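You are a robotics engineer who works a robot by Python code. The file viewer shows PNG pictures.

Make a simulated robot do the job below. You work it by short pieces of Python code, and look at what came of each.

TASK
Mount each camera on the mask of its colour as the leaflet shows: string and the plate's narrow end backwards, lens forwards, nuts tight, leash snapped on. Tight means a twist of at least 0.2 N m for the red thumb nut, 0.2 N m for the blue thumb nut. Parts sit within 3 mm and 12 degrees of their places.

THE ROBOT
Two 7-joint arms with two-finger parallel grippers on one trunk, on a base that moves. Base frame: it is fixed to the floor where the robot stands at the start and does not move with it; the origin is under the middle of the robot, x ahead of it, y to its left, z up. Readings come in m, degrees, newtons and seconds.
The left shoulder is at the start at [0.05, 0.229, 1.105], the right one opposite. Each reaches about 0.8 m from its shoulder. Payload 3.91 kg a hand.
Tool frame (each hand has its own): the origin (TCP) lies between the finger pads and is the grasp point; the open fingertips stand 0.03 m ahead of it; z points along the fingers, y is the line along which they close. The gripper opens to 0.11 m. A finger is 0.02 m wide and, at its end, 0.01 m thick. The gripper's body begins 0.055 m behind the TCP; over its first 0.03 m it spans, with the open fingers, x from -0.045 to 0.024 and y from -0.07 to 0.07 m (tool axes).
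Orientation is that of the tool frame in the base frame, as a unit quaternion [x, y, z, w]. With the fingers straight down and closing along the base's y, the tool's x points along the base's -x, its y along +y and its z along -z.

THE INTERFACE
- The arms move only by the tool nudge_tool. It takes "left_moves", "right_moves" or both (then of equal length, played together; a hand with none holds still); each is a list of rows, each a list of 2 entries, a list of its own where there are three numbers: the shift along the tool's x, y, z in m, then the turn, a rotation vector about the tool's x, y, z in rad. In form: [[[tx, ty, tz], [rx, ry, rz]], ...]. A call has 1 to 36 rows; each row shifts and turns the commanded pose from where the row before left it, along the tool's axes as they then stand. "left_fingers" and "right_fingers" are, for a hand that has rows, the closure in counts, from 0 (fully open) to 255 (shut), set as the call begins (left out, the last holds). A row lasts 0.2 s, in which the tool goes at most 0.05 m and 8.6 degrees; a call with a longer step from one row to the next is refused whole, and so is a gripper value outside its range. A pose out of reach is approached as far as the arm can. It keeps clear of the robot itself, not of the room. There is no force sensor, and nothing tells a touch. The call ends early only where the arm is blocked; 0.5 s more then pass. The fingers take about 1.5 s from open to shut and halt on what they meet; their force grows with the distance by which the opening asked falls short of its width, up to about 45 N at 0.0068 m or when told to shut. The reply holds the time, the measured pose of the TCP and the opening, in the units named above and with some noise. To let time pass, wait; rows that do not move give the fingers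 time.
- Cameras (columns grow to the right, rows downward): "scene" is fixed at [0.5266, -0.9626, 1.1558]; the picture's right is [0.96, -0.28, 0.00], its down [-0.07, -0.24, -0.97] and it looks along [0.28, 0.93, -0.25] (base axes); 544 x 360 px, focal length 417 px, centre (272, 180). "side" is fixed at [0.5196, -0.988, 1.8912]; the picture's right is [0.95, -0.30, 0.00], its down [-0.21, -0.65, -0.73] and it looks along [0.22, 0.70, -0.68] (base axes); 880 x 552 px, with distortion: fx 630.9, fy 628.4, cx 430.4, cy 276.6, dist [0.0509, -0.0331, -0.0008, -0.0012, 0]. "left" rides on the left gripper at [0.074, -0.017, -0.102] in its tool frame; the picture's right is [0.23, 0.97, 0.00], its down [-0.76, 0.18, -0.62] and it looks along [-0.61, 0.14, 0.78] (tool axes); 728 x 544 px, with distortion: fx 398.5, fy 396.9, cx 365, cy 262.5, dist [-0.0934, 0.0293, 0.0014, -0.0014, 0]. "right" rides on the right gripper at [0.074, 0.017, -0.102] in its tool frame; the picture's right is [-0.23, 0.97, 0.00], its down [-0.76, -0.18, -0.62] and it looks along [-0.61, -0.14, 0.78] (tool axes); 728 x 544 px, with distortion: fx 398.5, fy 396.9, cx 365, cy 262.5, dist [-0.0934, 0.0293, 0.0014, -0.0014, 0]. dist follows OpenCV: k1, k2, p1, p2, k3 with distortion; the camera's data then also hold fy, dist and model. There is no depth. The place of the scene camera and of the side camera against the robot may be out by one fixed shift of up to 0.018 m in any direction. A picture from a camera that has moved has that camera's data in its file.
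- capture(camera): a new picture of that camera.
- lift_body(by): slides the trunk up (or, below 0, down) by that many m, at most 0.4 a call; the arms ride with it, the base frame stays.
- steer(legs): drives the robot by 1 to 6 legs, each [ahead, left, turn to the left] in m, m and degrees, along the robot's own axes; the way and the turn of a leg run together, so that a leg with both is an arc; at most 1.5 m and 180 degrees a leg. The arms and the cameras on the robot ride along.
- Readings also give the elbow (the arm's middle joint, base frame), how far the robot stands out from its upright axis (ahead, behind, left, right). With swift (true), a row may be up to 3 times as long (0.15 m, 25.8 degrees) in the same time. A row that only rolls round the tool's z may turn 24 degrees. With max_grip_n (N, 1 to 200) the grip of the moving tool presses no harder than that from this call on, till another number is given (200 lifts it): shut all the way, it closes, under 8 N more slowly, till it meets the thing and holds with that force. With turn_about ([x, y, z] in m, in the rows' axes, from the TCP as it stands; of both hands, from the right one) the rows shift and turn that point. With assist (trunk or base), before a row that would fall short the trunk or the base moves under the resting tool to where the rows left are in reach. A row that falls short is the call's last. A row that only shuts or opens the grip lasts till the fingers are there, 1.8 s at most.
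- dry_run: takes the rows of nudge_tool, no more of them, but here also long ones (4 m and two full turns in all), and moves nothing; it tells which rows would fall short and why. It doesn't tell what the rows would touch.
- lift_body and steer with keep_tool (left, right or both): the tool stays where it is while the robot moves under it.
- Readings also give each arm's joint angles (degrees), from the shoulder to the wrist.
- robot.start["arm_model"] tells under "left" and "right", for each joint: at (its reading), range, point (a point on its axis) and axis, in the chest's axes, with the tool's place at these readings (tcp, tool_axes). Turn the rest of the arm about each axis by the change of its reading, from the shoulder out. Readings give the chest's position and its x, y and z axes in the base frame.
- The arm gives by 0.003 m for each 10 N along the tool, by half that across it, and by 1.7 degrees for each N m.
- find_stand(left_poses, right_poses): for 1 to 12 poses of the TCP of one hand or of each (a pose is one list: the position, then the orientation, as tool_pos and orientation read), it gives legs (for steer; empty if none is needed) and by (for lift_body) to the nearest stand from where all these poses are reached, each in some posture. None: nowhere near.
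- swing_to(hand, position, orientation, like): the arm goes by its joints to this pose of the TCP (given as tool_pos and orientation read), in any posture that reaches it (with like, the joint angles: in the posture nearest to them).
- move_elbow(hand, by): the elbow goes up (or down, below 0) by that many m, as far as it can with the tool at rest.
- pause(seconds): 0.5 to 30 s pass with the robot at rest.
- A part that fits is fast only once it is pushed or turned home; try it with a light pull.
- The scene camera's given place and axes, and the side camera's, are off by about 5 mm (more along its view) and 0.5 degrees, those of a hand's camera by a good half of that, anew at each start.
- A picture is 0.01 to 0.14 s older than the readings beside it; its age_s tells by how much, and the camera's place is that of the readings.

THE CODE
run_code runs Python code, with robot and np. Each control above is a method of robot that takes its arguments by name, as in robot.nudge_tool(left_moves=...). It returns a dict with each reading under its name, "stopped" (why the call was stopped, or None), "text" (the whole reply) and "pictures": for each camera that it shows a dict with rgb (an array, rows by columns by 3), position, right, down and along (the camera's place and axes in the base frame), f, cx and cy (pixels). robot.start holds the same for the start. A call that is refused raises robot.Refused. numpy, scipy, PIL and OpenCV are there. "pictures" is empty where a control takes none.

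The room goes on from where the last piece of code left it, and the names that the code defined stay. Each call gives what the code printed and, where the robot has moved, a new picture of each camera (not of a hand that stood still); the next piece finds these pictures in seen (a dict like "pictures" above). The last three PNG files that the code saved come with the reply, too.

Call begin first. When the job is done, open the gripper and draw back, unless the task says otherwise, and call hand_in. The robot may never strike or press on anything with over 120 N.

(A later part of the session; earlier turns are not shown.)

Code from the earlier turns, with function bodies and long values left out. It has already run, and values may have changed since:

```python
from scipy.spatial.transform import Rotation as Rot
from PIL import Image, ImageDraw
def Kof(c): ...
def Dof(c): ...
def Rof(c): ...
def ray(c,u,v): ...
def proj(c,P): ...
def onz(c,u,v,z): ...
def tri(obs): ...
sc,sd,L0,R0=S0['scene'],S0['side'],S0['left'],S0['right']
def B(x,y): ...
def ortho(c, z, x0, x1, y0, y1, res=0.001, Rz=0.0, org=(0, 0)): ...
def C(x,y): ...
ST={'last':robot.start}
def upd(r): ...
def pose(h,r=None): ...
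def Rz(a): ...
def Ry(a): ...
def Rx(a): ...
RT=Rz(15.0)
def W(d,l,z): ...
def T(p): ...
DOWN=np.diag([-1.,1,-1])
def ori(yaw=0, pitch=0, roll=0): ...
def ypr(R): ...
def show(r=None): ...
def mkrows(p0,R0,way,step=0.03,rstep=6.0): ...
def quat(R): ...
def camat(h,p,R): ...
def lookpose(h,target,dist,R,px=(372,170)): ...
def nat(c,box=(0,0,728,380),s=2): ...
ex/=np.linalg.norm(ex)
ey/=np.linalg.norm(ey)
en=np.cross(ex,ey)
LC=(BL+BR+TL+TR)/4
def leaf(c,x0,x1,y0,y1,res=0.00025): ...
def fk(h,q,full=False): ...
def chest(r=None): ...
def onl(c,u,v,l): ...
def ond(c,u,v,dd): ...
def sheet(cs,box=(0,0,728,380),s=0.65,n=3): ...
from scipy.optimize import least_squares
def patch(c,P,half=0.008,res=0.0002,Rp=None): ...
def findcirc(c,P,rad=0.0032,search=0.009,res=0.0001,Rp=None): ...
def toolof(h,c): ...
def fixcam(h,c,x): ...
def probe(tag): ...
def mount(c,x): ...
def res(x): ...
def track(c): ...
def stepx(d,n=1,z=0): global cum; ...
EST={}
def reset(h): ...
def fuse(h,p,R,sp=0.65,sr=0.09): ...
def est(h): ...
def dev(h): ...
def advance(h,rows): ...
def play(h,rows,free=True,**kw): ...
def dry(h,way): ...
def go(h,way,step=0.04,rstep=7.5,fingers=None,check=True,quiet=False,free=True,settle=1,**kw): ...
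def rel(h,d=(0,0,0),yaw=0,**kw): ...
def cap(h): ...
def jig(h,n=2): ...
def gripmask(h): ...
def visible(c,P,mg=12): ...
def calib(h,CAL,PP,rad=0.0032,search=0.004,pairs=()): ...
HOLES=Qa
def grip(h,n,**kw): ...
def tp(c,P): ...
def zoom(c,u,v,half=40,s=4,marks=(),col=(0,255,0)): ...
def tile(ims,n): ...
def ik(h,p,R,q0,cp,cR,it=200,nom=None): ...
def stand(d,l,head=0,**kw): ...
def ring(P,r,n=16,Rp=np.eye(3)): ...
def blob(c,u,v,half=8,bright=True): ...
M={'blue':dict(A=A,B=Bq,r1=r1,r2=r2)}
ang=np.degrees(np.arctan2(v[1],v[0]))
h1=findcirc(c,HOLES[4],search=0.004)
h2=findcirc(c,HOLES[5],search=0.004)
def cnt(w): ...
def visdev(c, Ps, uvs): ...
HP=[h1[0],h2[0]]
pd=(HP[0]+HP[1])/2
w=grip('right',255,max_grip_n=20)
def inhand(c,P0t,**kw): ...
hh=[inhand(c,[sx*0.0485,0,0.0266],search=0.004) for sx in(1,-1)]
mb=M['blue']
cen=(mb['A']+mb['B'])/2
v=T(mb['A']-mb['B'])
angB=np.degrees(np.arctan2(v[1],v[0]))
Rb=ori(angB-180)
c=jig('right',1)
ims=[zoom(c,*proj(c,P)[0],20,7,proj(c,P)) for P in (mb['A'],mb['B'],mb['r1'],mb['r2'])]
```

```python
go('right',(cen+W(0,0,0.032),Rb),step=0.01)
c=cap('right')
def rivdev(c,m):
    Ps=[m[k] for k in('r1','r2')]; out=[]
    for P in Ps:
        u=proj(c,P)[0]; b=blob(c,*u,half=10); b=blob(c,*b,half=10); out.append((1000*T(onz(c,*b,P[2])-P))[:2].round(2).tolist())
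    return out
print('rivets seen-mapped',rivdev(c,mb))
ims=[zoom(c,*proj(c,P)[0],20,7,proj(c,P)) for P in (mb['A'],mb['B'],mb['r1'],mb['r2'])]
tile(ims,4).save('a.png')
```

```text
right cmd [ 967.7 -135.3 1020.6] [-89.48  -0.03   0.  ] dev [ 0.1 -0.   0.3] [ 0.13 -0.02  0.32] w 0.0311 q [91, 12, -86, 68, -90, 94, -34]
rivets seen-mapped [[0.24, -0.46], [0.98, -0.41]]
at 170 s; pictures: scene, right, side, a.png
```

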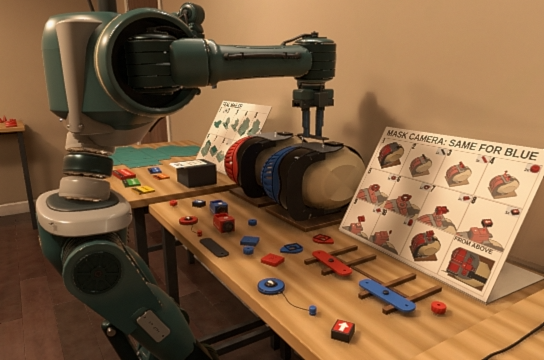

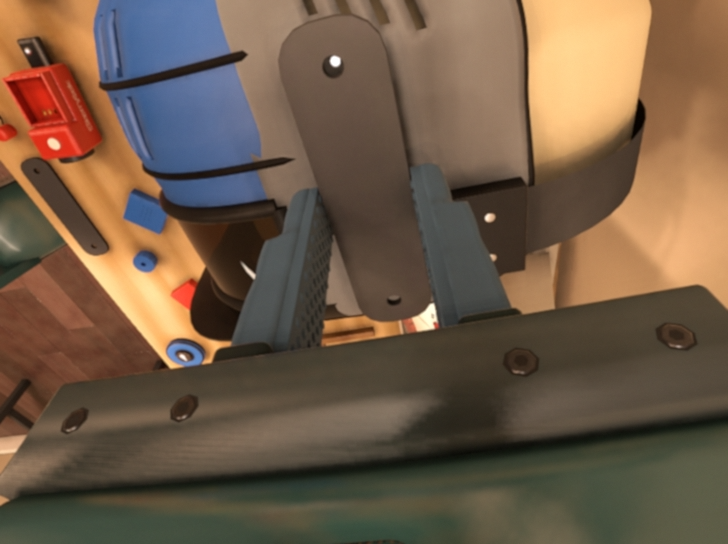

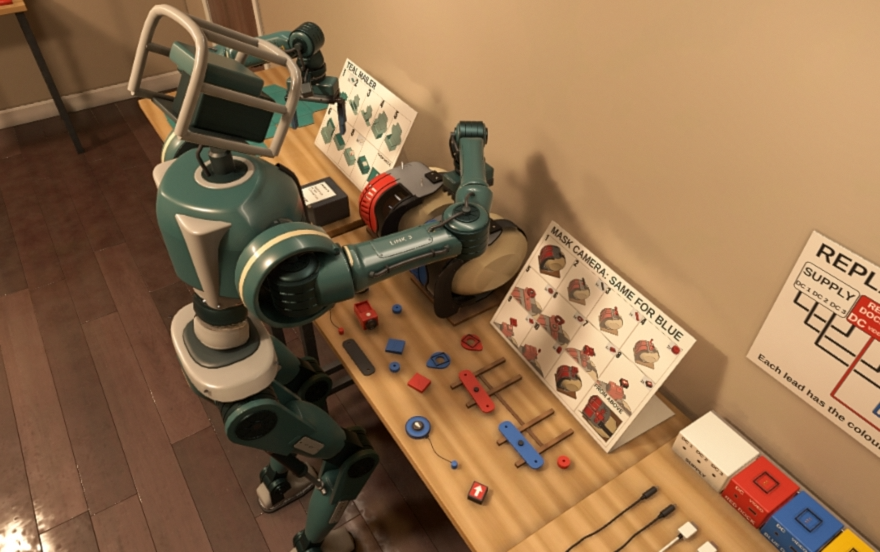

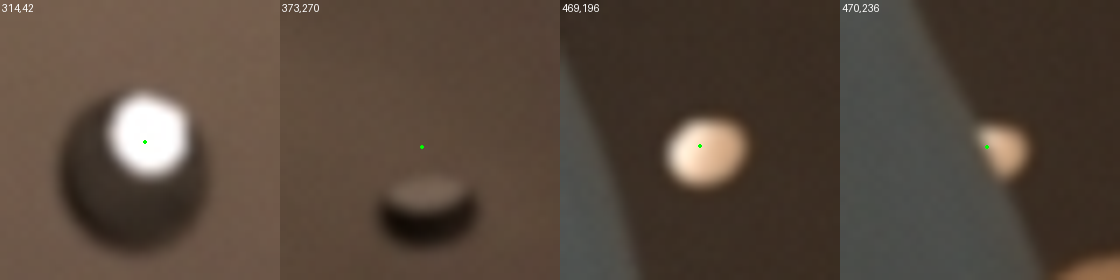

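```python
rel('right',(0.2,0,-7),step=0.0015,free=False); EST['right']['free']=True
c=cap('right')
print('rivets seen-mapped',rivdev(c,mb))
ims=[zoom(c,*proj(c,P)[0],20,7,proj(c,P)) for P in (mb['A'],mb['B'],mb['r1'],mb['r2'])]
tile(ims,4).save('a.png')
```

```text
right cmd [ 967.9 -135.3 1013.8] [-89.44  -0.04  -0.  ] dev [-0.1  0.6 -0.9] [ 0.19 -0.11  0.29] w 0.0311 q [90, 12, -87, 68, -91, 93, -34]
rivets seen-mapped [[0.18, -0.73], [1.09, -0.7]]
at 171 s; pictures: scene, right, side, a.png
```

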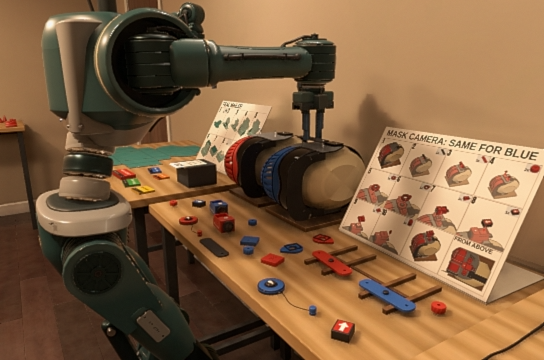

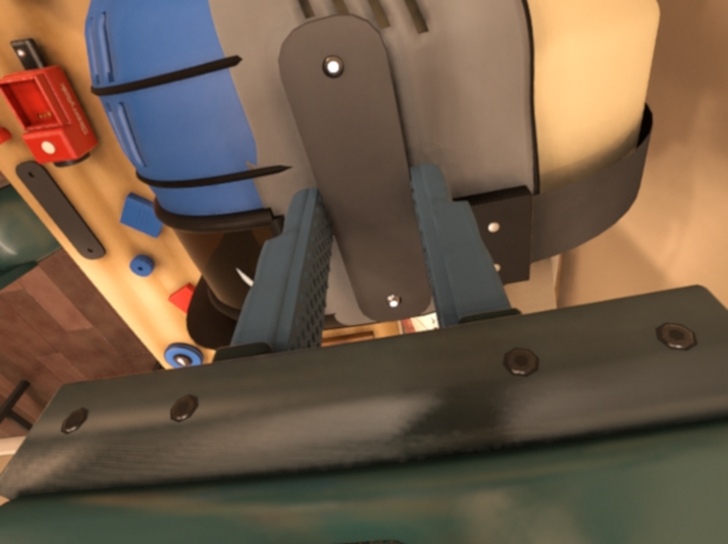

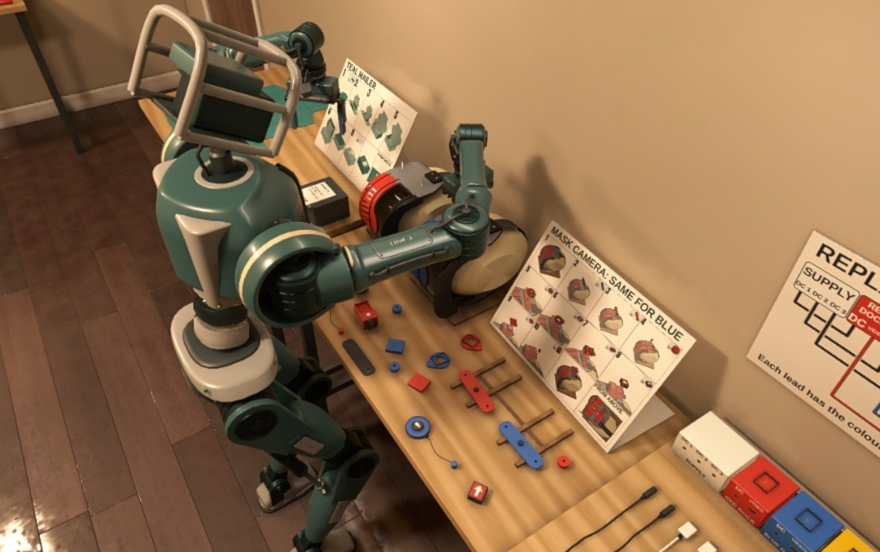

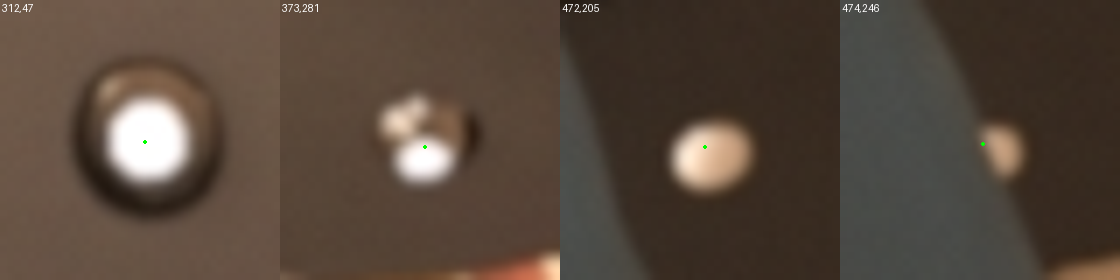

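```python
def down_steps(h,steps,probe=None,step=0.002):
    for dz in steps:
        rel(h,(0,0,-dz),step=step,free=False,quiet=True); EST[h]['free']=True; c=cap(h); EST[h]['free']=False
        print('z %.1f'%(1000*EST[h]['p'][2]),'dev',dev(h)[0].round(1),'camdev',(1000*T(c['rawtool'][0]-c['tp'])).round(1),'rot',dev(h)[1].round(2),'w',c['w'],probe(c) if probe else '')
    return c
def pr(c):
    u=proj(c,mb['A'])[0]; b=blob(c,*u,half=9); u2=proj(c,mb['B'])[0]; b2=blob(c,*u2,half=6)
    return rivdev(c,mb)[0], (1000*T(onz(c,*b2,mb['B'][2])-mb['B']))[:2].round(2).tolist()
c=down_steps('right',[6,5,2,1.5,1.5,1],pr)
```

```text
z 1007.8 dev [-0.3  0.3  0.1] camdev [ 0.2 -1.4  0.6] rot [ 0.19 -0.11  0.29] w 0.0311 ([0.06, 0.54], [-0.02, 1.29])
z 1002.8 dev [ 0.2 -0.2 -0.4] camdev [-1.  -0.2  0.4] rot [ 0.03 -0.09  0.29] w 0.0311 ([0.48, -0.19], [-0.15, 0.42])
z 1000.8 dev [-1.   0.5  1.2] camdev [-0.5 -0.7  0.4] rot [ 0.19 -0.11  0.29] w 0.0311 ([0.22, 0.45], [-0.03, 0.72])
z 999.3 dev [-0.4  0.5  0.3] camdev [-0.8  0.   1.1] rot [ 0.19 -0.11  0.29] w 0.0311 ([0.15, 0.48], [-0.12, 0.8])
z 997.8 dev [-0.3  1.  -0.2] camdev [-0.2 -0.3  1.5] rot [ 0.19 -0.11  0.29] w 0.0311 ([0.16, 0.33], [-0.21, 0.75])
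z 996.8 dev [-0.4  1.2  0.4] camdev [ 0.5 -1.   1.8] rot [ 0.03 -0.09  0.29] w 0.0311 ([-0.06, 0.91], [0.07, 1.07])
at 175 s; pictures: scene, right, side
```

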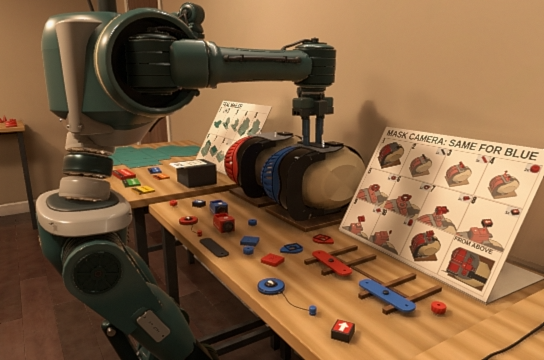

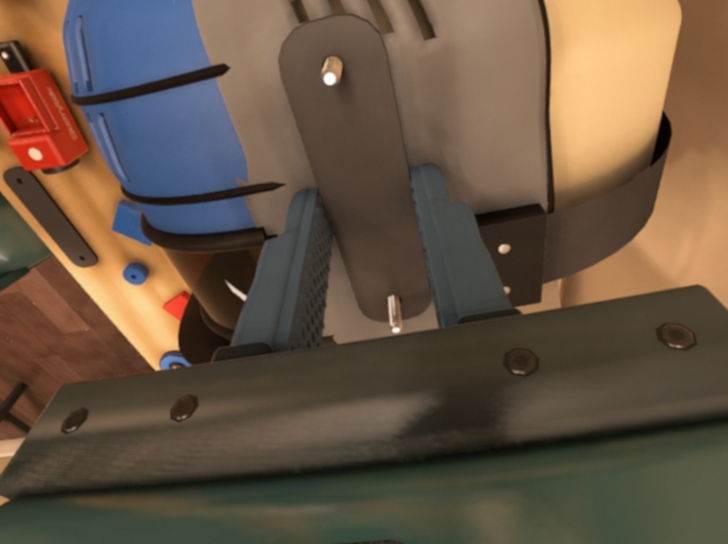

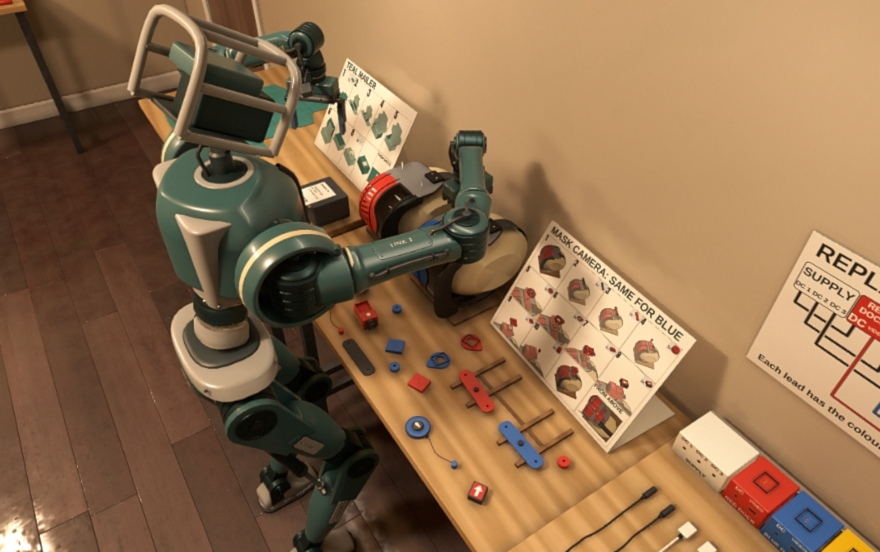

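```python
c=down_steps('right',[1,1,1],pr)
```

```text
z 995.8 dev [-0.4  1.2  1.4] camdev [ 0.5 -1.   2.9] rot [ 0.01 -0.25  0.29] w 0.0311 ([-0.31, 1.72], [0.27, 1.98])
z 994.8 dev [-0.4  1.2  2.4] camdev [ 0.5 -0.9  3.8] rot [ 0.01 -0.25  0.29] w 0.0311 ([-0.59, 2.53], [0.27, 2.53])
z 993.8 dev [-0.4  1.2  3.4] camdev [ 0.5 -1.   4.8] rot [ 0.01 -0.25  0.29] w 0.0311 ([-0.85, 3.35], [0.2, 2.95])
at 176 s; pictures: scene, side
```

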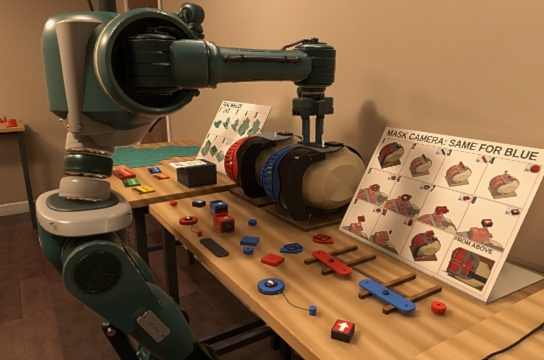

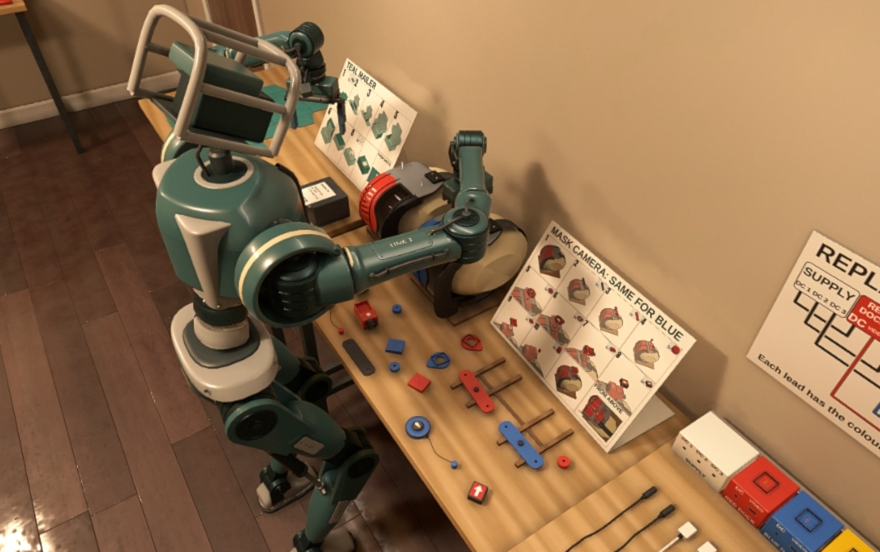

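```python
mb['z0']=0.9677
rel('right',(0,0,3.5),free=False,quiet=True)
print(grip('right',cnt(0.039)))
rel('right',(0,0,50),step=0.012); cpad=jig('right',1)
bc=(HOLES[2]+HOLES[3])/2; v=T(HOLES[2]-HOLES[3]); ang=np.degrees(np.arctan2(v[1],v[0])); print(T(bc),ang)
go('right',[(W(0.85,-0.35,1.07),ori(-90)),(W(0.80,-0.55,0.97),ori(ang-180)),(bc+[0,0,0.06],ori(ang-180))],fingers=cnt(0.05))
c=jig('right',1)
h1=findcirc(c,HOLES[2],search=0.004); h2=findcirc(c,HOLES[3],search=0.004); print(T(h1[0]),T(h2[0]),T(HOLES[2]),T(HOLES[3]))
tile([Image.fromarray(patch(cpad,cen*[1,1,0]+[0,0,0.971],0.075,0.00025)[0]),Image.fromarray(patch(c,bc-[0,0,0.006],0.075,0.00025)[0])],2).save('a.png')
```

```text
0.0388
right cmd [ 967.9 -135.  1047.6] [-89.35  -0.05   0.03] dev [0.1 0.6 0.5] [ 0.02 -0.07  0.2 ] w 0.0389 q [94, 11, -85, 67, -89, 96, -34]
[ 0.7961 -0.5915  0.7748] 90.47022637084709
right cmd [ 795.5 -593.5  834.5] [-89.63  -0.24  -0.05] dev [-0.  -0.1 -0. ] [ 0.01  0.   -0.01] w 0.0499 q [67, 83, -95, 95, -95, 63, -77]
[ 0.7951 -0.543   0.7749] [ 0.7959 -0.6398  0.7747] [ 0.7958 -0.5432  0.7749] [ 0.7965 -0.6398  0.7747]
at 185 s; pictures: scene, right, side, a.png
```

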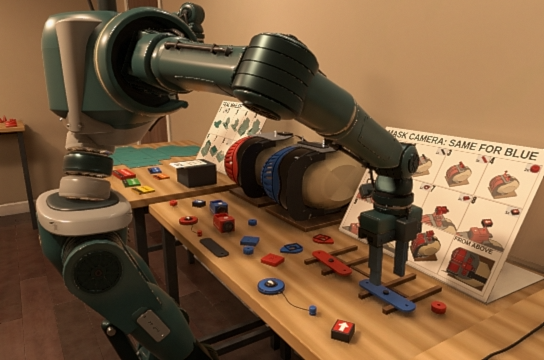

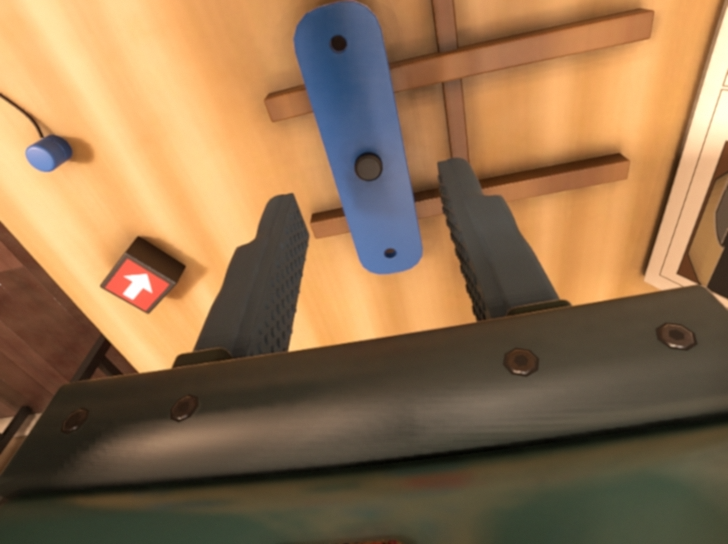

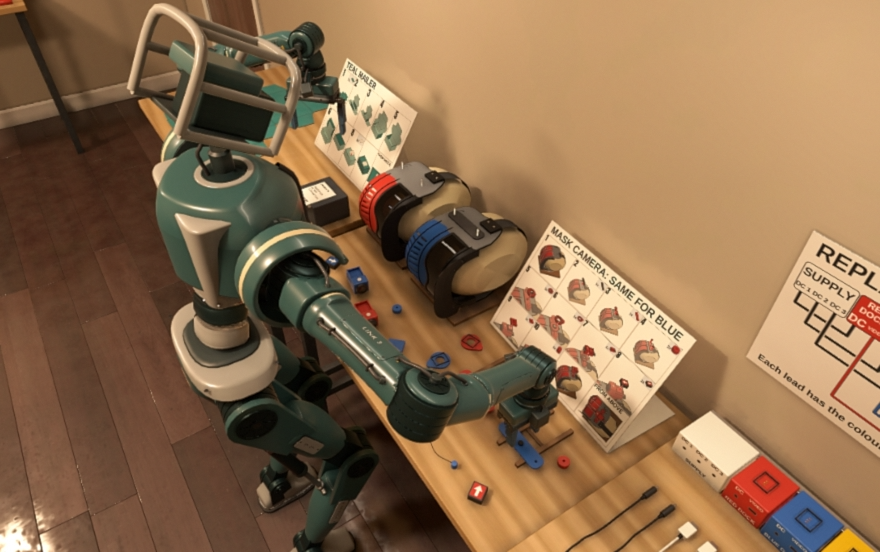

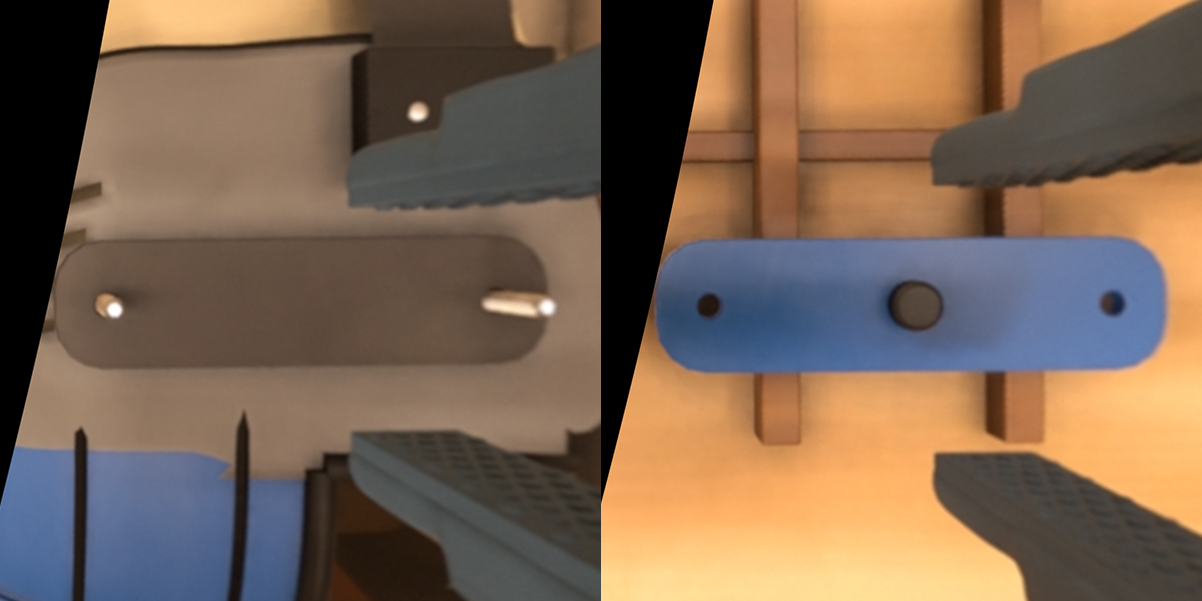

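```python
HP=[h1[0],h2[0]]; bc=(HP[0]+HP[1])/2
go('right',(np.r_[bc[:2],0.806],ori(ang-180)),fingers=cnt(0.044),step=0.012)
c=cap('right'); uv=[proj(c,findcirc(c,P,search=0.004)[0])[0] for P in HP]; x,f=visdev(c,HP,uv); print('vis',(1000*T(x)).round(2))
go('right',(np.r_[bc[:2],0.8000]-x,ori(ang-180)),step=0.004,check=False)
print(grip('right',255,max_grip_n=25))
rel('right',(0,0,6),step=0.003); rel('right',(0,0,50),step=0.02); c=cap('right')
hh=[inhand(c,[sx*0.0485,0,0.0252],search=0.004) for sx in(1,-1)]; print([h[0]*1000 for h in hh],np.linalg.norm(hh[0][0]-hh[1][0]))
tile([Image.fromarray(h[1]) for h in hh],2).save('a.png')
```

```text
right cmd [ 795.8 -591.   805.8] [-89.49   0.05  -0.02] dev [ 1.2  1.5 -0.9] [-0.18  0.09  0.17] w 0.0438 q [64, 80, -96, 93, -97, 59, -76]
vis [-0.35  0.38 -0.77]
right cmd [ 795.8 -591.6  800.4] [-89.5    0.04  -0.02] dev [-0.4  1.  -2.1] [-0.2   0.09  0.18] w 0.0438 q [64, 80, -96, 92, -97, 58, -76]
0.031
right cmd [ 795.8 -591.5  806.1] [-89.47   0.07  -0.01] dev [ 0.3  0.6 -1.1] [-0.19 -0.06  0.16] w 0.031 q [64, 80, -96, 93, -97, 59, -76]
right cmd [ 795.9 -591.5  855.9] [-89.44   0.11   0.  ] dev [ 0.1 -0.2 -0.9] [-0.15 -0.05  0.12] w 0.031 q [68, 85, -92, 98, -96, 67, -76]
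[array([48.625, -0.1  , 25.2  ]), array([-48.375,  -0.025,  25.2  ])] 0.09700002899484124
at 190 s; pictures: scene, right, side, a.png
```

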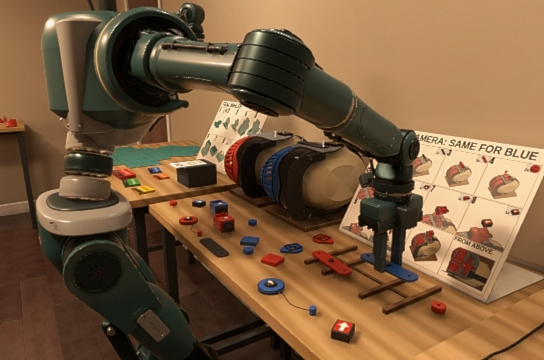

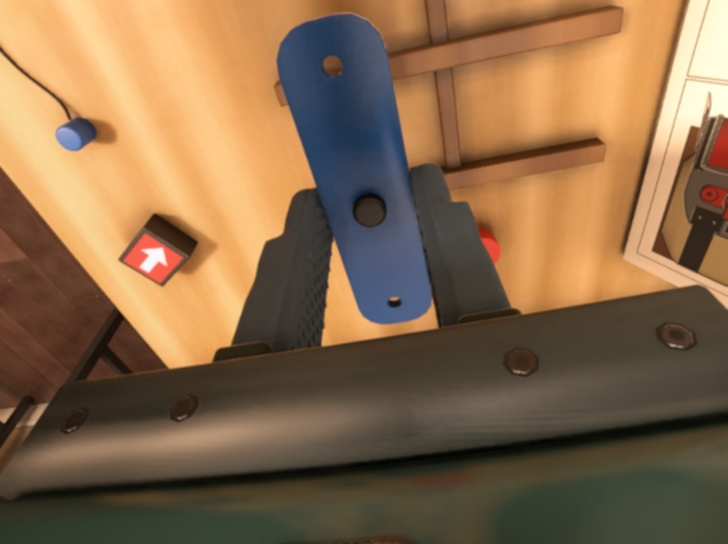

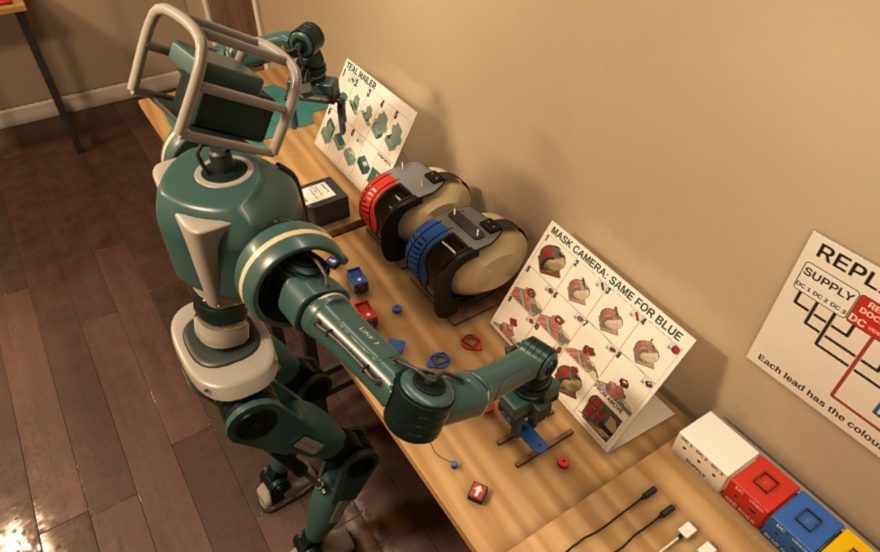

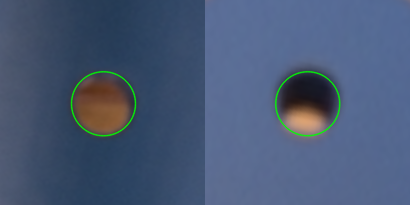

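```python
Rb=ori(angB-180+0.15)
go('right',[(W(0.79,-0.55,1.0),ori(-90)),(W(0.80,-0.35,1.07),ori(-90)),(cen+W(0,0,0.06),Rb)])
go('right',(cen+W(0,0,0.034),Rb),step=0.01)
c=jig('right',1)
def studview(c,m):
    ims=[zoom(c,*proj(c,P)[0],20,7,proj(c,P)) for P in (m['A'],m['B'],m['r1'],m['r2'])]
    tile(ims,4).save('a.png'); print('rivets seen-mapped',rivdev(c,m))
studview(c,mb)
```

```text
right cmd [ 968.  -134.1 1049.3] [-89.32   0.13   0.37] dev [0.  0.1 0. ] [-0.01 -0.02  0.  ] w 0.031 q [93, 11, -85, 67, -90, 96, -34]
right cmd [ 967.9 -135.3 1021.5] [-89.35  -0.06  -0.11] dev [ 0.2 -0.  -1. ] [0.06 0.12 0.04] w 0.031 q [91, 12, -86, 68, -91, 94, -34]
rivets seen-mapped [[0.06, 0.84], [0.44, 1.03]]
at 196 s; pictures: scene, right, side, a.png
```

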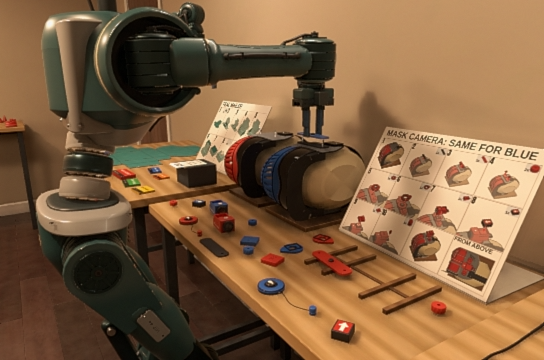

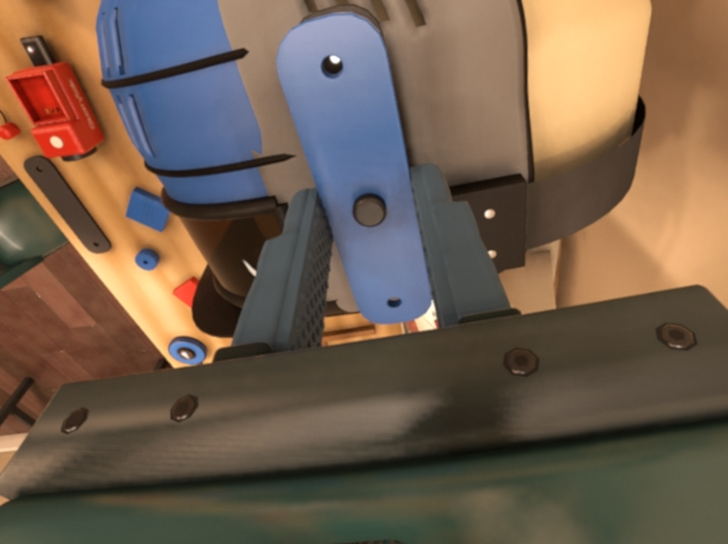

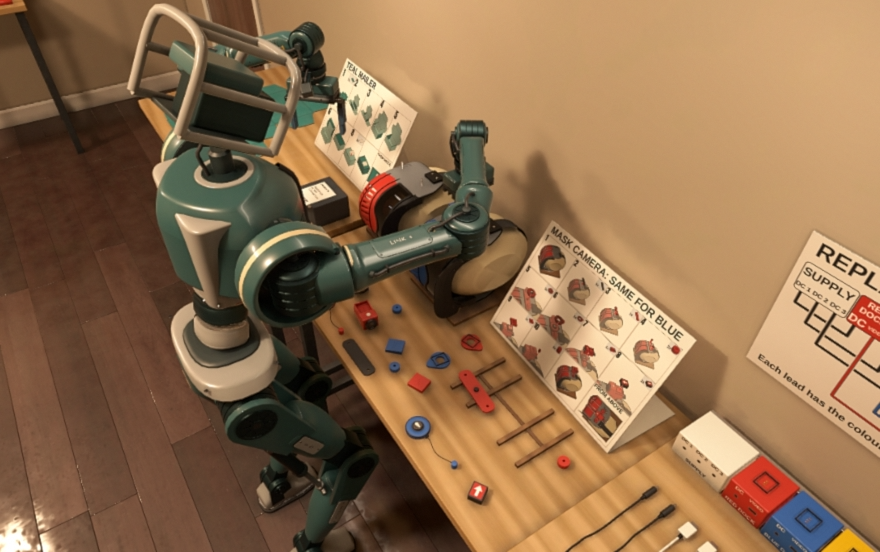

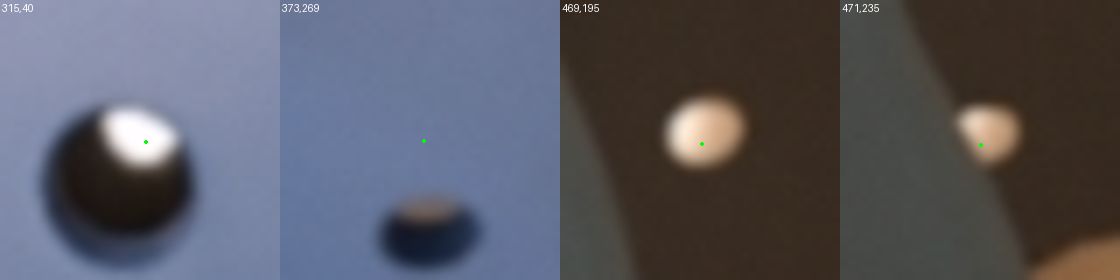

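```python
rel('right',(0,0.5,-1),free=False,quiet=True)
c=down_steps('right',[4,4]); studview(c,mb)
```

```text
z 1016.7 dev [0.1 1.1 0.2] camdev [ 0.7 -0.1  1.3] rot [ 0.03 -0.04  0.02] w 0.031 
z 1012.7 dev [-0.3  0.4  0.1] camdev [-0.8 -1.2 -0.9] rot [-0.04  0.05 -0.14] w 0.031 
rivets seen-mapped [[0.1, 0.65], [0.65, 0.74]]
at 198 s; pictures: scene, right, side, a.png
```

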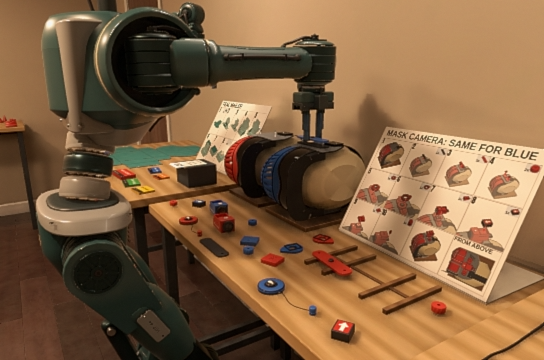

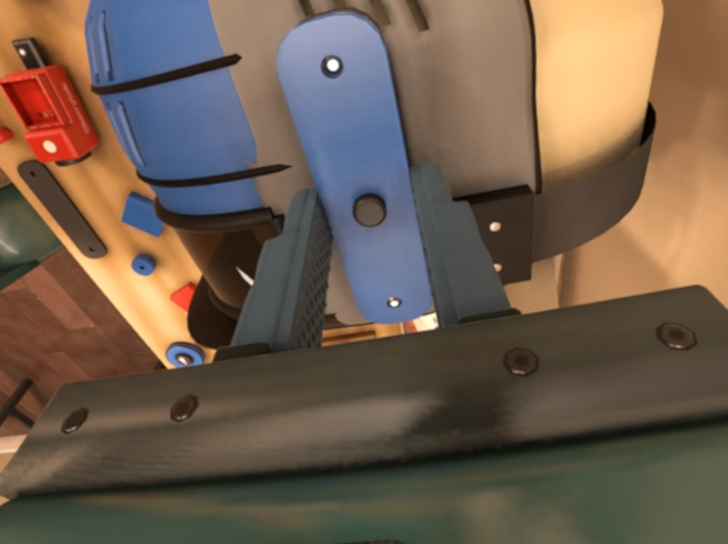

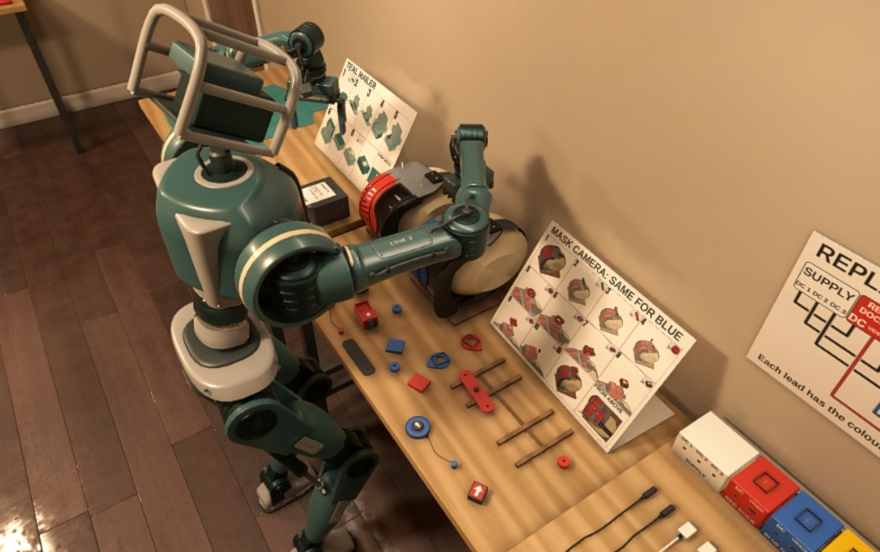

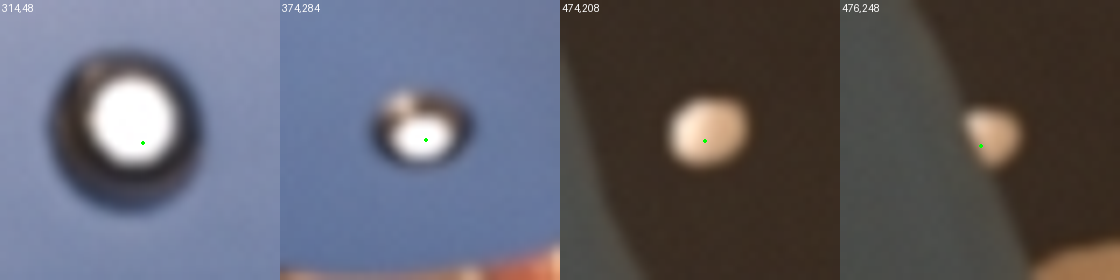

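```python
c=down_steps('right',[6,3,2,1.5,1,1],lambda c:rivdev(c,mb)[0])
```

```text
z 1006.7 dev [ 0.9 -0.2 -0.6] camdev [-0.5 -1.2  0.5] rot [-0.04  0.05  0.02] w 0.031 [-0.18, 0.98]
z 1003.7 dev [-0.8 -1.2 -1.3] camdev [ 0.3 -2.8  1.6] rot [-0.04  0.05  0.02] w 0.031 [-0.06, 0.72]
z 1001.7 dev [ 0.5 -1.3  1.4] camdev [ 0.2 -1.5  1.3] rot [-0.04  0.05  0.02] w 0.031 [-0.15, 1.05]
z 1000.2 dev [ 0.8 -0.4  1.4] camdev [ 0.1 -1.5  2.3] rot [-0.13 -0.02 -0.07] w 0.031 [-0.4, 1.83]
z 999.2 dev [ 0.8 -0.4  2.4] camdev [ 0.1 -1.5  3.3] rot [-0.13 -0.02 -0.07] w 0.031 [-0.67, 2.6]
z 998.2 dev [ 0.8 -0.4  3.4] camdev [ 0.1 -0.4  3.8] rot [-0.13 -0.02 -0.07] w 0.031 [-0.94, 3.37]
at 202 s; pictures: scene, right, side
```

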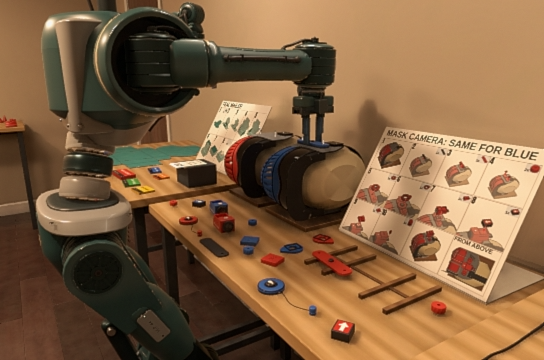

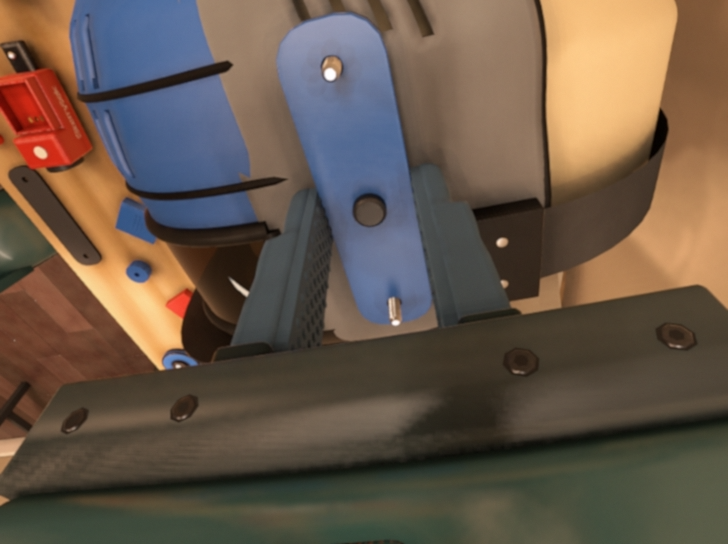

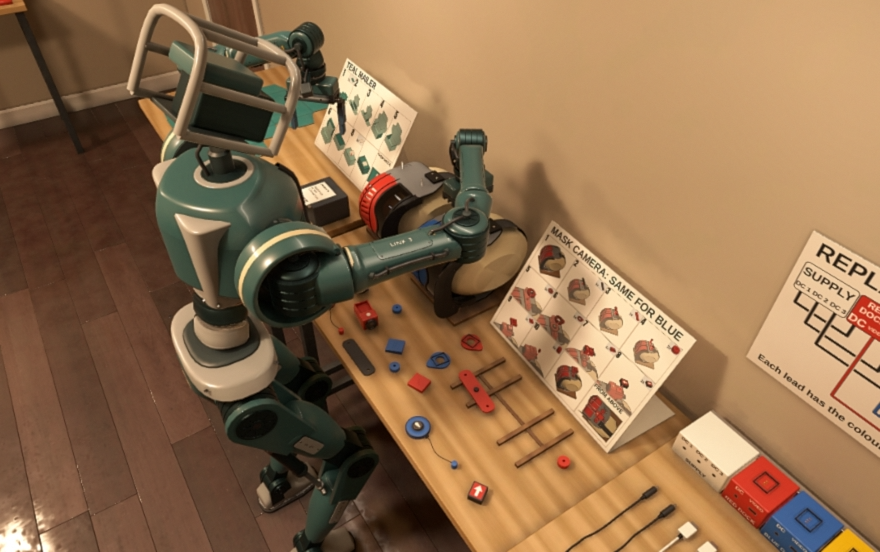

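```python
mb['zbar']=0.976
rel('right',(0,0,3),free=False,quiet=True)
print(grip('right',cnt(0.039)))
rel('right',(0,0,50),step=0.012); grip('right',0)
print('mask front',T(tri([(sd,*B(582,460)),(sc,*C(665,400))])[0]), 'visor',T(tri([(sd,*B(700,640)),(sc,*C(818,520))])[0]))
SV=[]
go('right',(W(0.80,-0.2,1.08),ori(-90)),quiet=True)
for p,y in [((0.74,-0.10,0.98),-60),((0.72,-0.22,0.92),-90),((0.73,-0.30,0.88),-90),((0.745,-0.31,0.90),-170),((0.74,-0.31,0.90),-30),((0.72,-0.30,0.90),-260)]:
    try: go('right',(W(*p),ori(y)))
    except RuntimeError as e:
        if 'stopped' in str(e): raise
        continue
    cap('right'); SV.append(jig('right',1))
sheet(SV,s=1,n=2).save('a.png')
```

```text
0.039
right cmd [ 967.2 -135.  1051.2] [-89.33  -0.14  -0.2 ] dev [-0.6  0.3  0. ] [-0.02  0.03  0.02] w 0.039 q [93, 11, -85, 67, -89, 97, -34]
mask front [ 0.8351 -0.0636  0.863 ] visor [ 0.8185 -0.2221  0.8472]
right cmd [739.2 -99.4 980.4] [-60.02   0.2   -0.08] dev [-0.5  0.4  0.3] [-0.1  -0.01 -0.01] w 0.1097 q [86, 15, -90, 118, -93, 92, -18]
right cmd [ 720.1 -219.4  920. ] [-89.93  -0.24  -0.02] dev [0.1 0.6 0.1] [0.17 0.01 0.05] w 0.1097 q [80, 41, -97, 134, -105, 85, 4]
right cmd [ 730.1 -300.   880. ] [-90.02   0.06   0.05] dev [ 0.1 -0.1  0. ] [-0.12 -0.09 -0.03] w 0.1097 q [76, 58, -101, 133, -112, 79, -11]
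right cmd [ 745.  -310.   899.9] [-170.14    0.17   -0.04] dev [ 0.   0.  -0.2] [ 0.    0.05 -0.04] w 0.1097 q [74, 60, -94, 133, -107, 83, 65]
right cmd [ 740.3 -309.2  900.3] [-29.63   0.01  -0.1 ] dev [0.1 0.4 0.2] [-0.01  0.    0.04] w 0.1097 q [80, 59, -101, 133, -108, 79, -74]
NOT MOVED: right hand would fall short: row 7 (row 7: joint 3, 7 at its end (1 is at the shoulder); short by 0.002 m and 16.0 degrees; another posture of the arm reaches the last pose; with assist the robot looks for a place from which the rows are in reach)
at 223 s; pictures: scene, right, side, a.png
```

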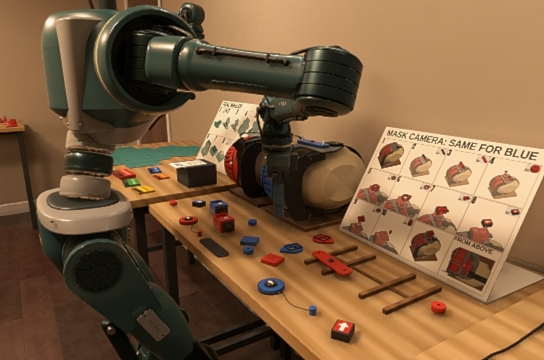

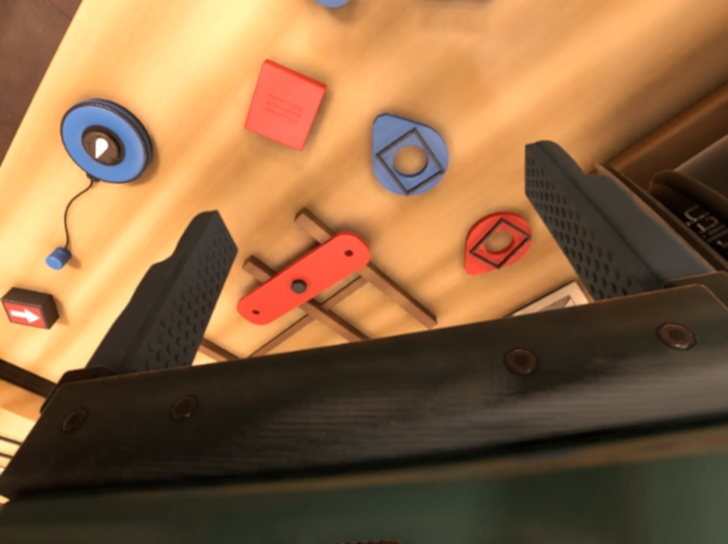

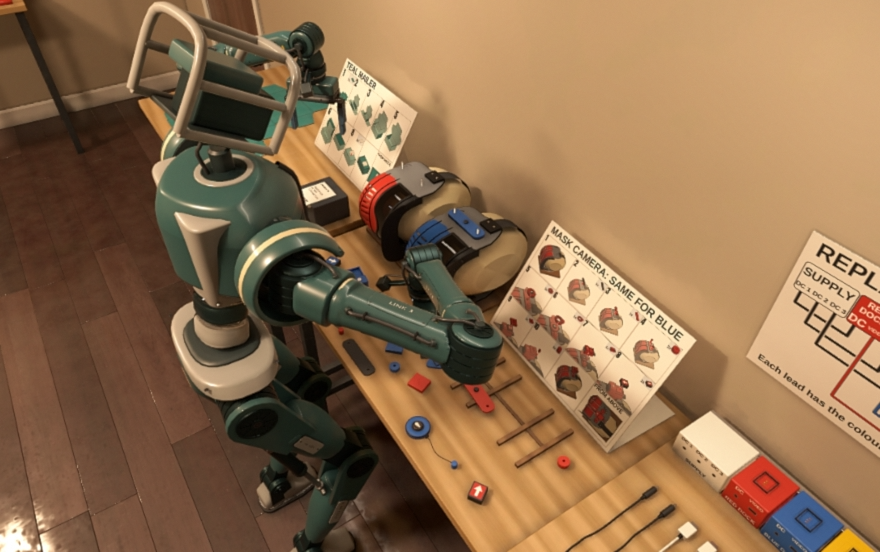

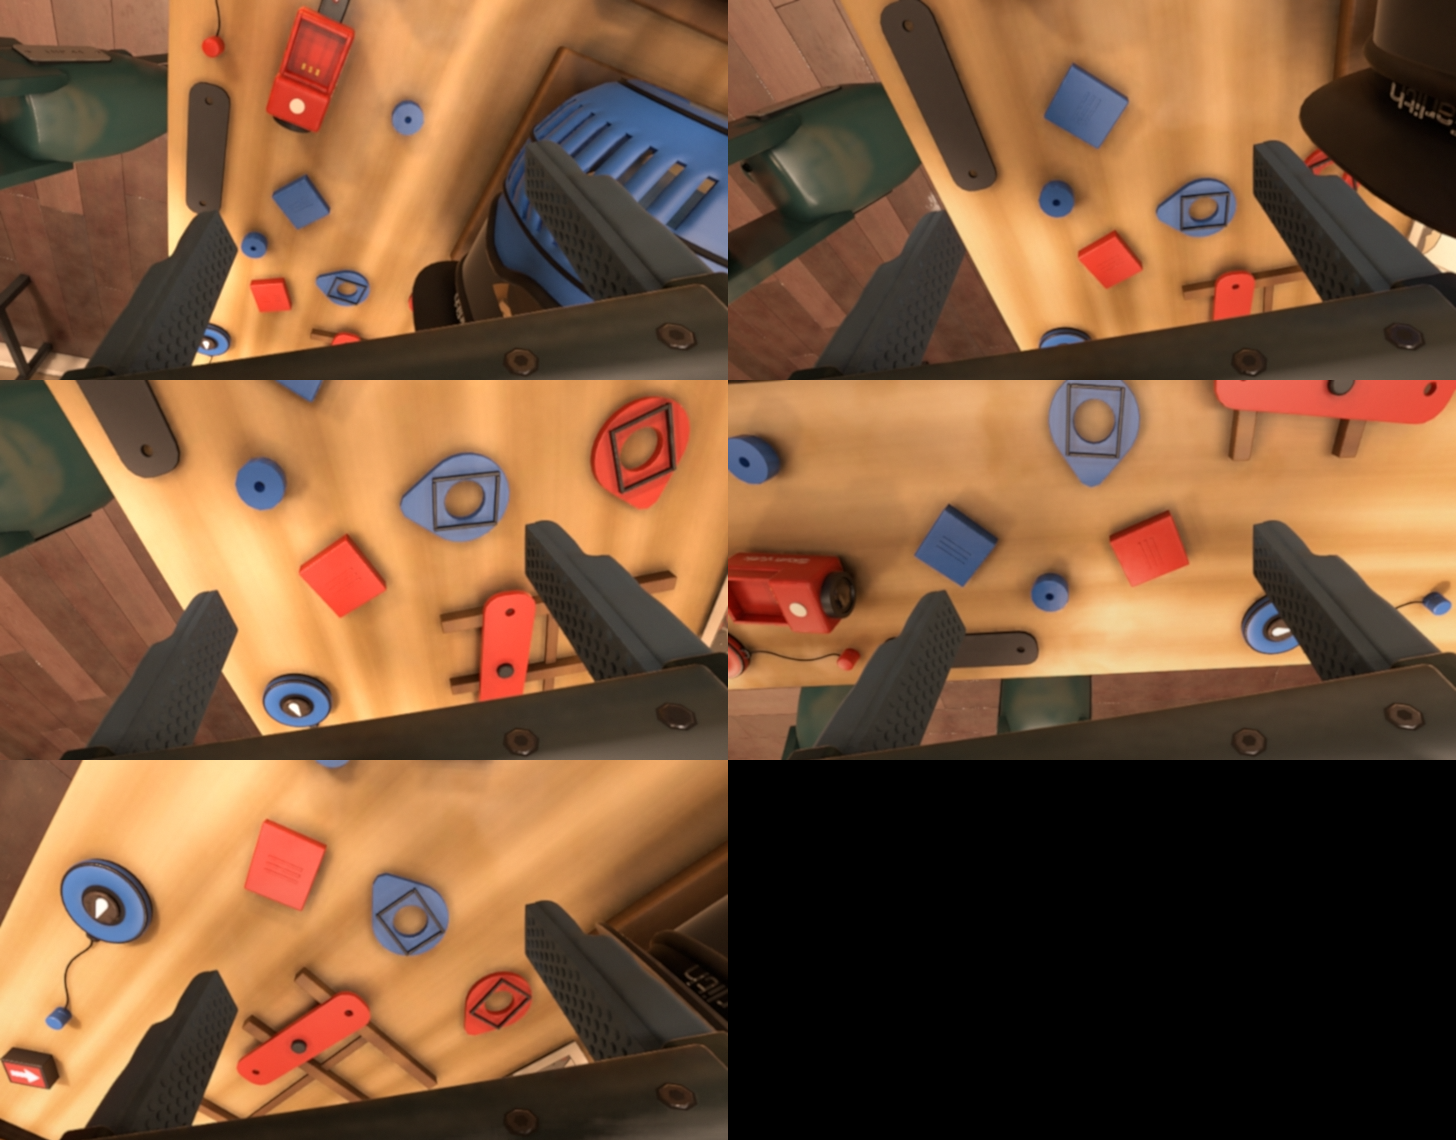

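```python
def tricirc(cs,P,rad=0.003,search=0.004,it=2):
    for k in range(it):
        ob=[];vs=[]
        for c in cs:
            if visible(c,P,8):
                Pw,s,v=findcirc(c,P,rad=rad,search=search,res=max(0.0001,rad/80)); ob.append((c,*proj(c,Pw)[0])); vs.append(Image.fromarray(v).resize((200,200)))
        P,e=tri(ob); search=0.002
    return P,e,vs
n2=tri([(SV[1],328,202),(SV[2],259,106),(SV[3],321,216),(SV[0],253,248)])[0]
n2,e,vs=tricirc(SV,n2,0.0028); print('nut2',T(n2),e)
n1=onz(SV[0],408,120,n2[2]); print('nut1',T(n1))
tile([Image.fromarray(patch(c,n2,0.02,0.00015)[0]) for c in SV[:4]]+[Image.fromarray(patch(SV[0],n1,0.02,0.00015)[0])],5).save('a.png')
# rough clearance of the gripper's body from the masks and the leaflet
def bodypts(w=0.11):
    P=[[x,y,z] for x in(-0.045,-0.01,0.024) for y in(-0.07,-0.035,0,0.035,0.07) for z in(-0.055,-0.085,-0.115)]
    P+=[[x,0.017+y,z] for x in(0.06,0.11) for y in(-0.025,0.025) for z in(-0.085,-0.135)]
    P+=[[0.045*np.cos(a),0.045*np.sin(a),z] for a in np.arange(0,6.2,np.pi/4) for z in(-0.15,-0.2)]
    return np.array(P)
BP=bodypts()
def maskdist(Q):
    out=[]
    for cl in(-0.135,0.115):
        d,l,z=Q.T; dd=np.where(d<0.955,d-0.955,np.maximum(d-1.03,0)); r=np.hypot(dd/0.122,(z-0.865)/0.105); s=(r-1)*0.11
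        sl=np.abs(l-cl)-0.105; a=np.where((s>0)&(sl>0),np.hypot(s,sl),np.maximum(s,sl))
        r=np.hypot(np.minimum(d-0.92,0)/0.108,(z-0.865)/0.095); s=np.maximum((r-1)*0.1,d-0.96); sl=np.abs(l-(cl-0.098))-0.015
        b=np.where((s>0)&(sl>0),np.hypot(s,sl),np.maximum(s,sl)); out+=[a,b]
    P=Q@RT.T-LC; s=P@en; o=np.maximum(np.abs(P@ex)-0.21,np.abs(P@ey)-0.15); out.append(np.where(o>0,np.hypot(o,s),np.abs(s)))
    return np.min(out,0)
def clearance(h,way,w=None):
    p,R=est(h); rows=mkrows(p,R,way,0.01,5); m=1e9; w=ST['last'][h+'_width'] if w is None else w
    F=np.array([[x,s*(w/2+y),z] for x in(-0.01,0.01) for s in(-1,1) for y,z in((0,0.03),(0.01,0.03),(0.018,-0.02))]); mf=1e9
    B_=BP*([1,1,1] if h=='right' else [1,-1,1])
    for t,rv in rows:
        p=p+R@np.array(t); R=R@Rot.from_rotvec(rv).as_matrix(); m=min(m,maskdist((p+B_@R.T)@RT).min()); mf=min(mf,maskdist((p+F@R.T)@RT).min())
    return round(1000*m),round(1000*mf)
for y in(0,-20,-45,-90): print(y,maskdist((np.r_[n1[:2],0.79]+BP@ori(y).T)@RT).min().round(3))
```

```text
nut2 [ 0.6801 -0.2767  0.7755] [0.2, 0.4, 0.2, 0.3]
nut1 [ 0.7784 -0.1188  0.7755]
0 0.009
-20 -0.01
-45 -0.023
-90 -0.013
at 223 s; pictures: a.png
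```

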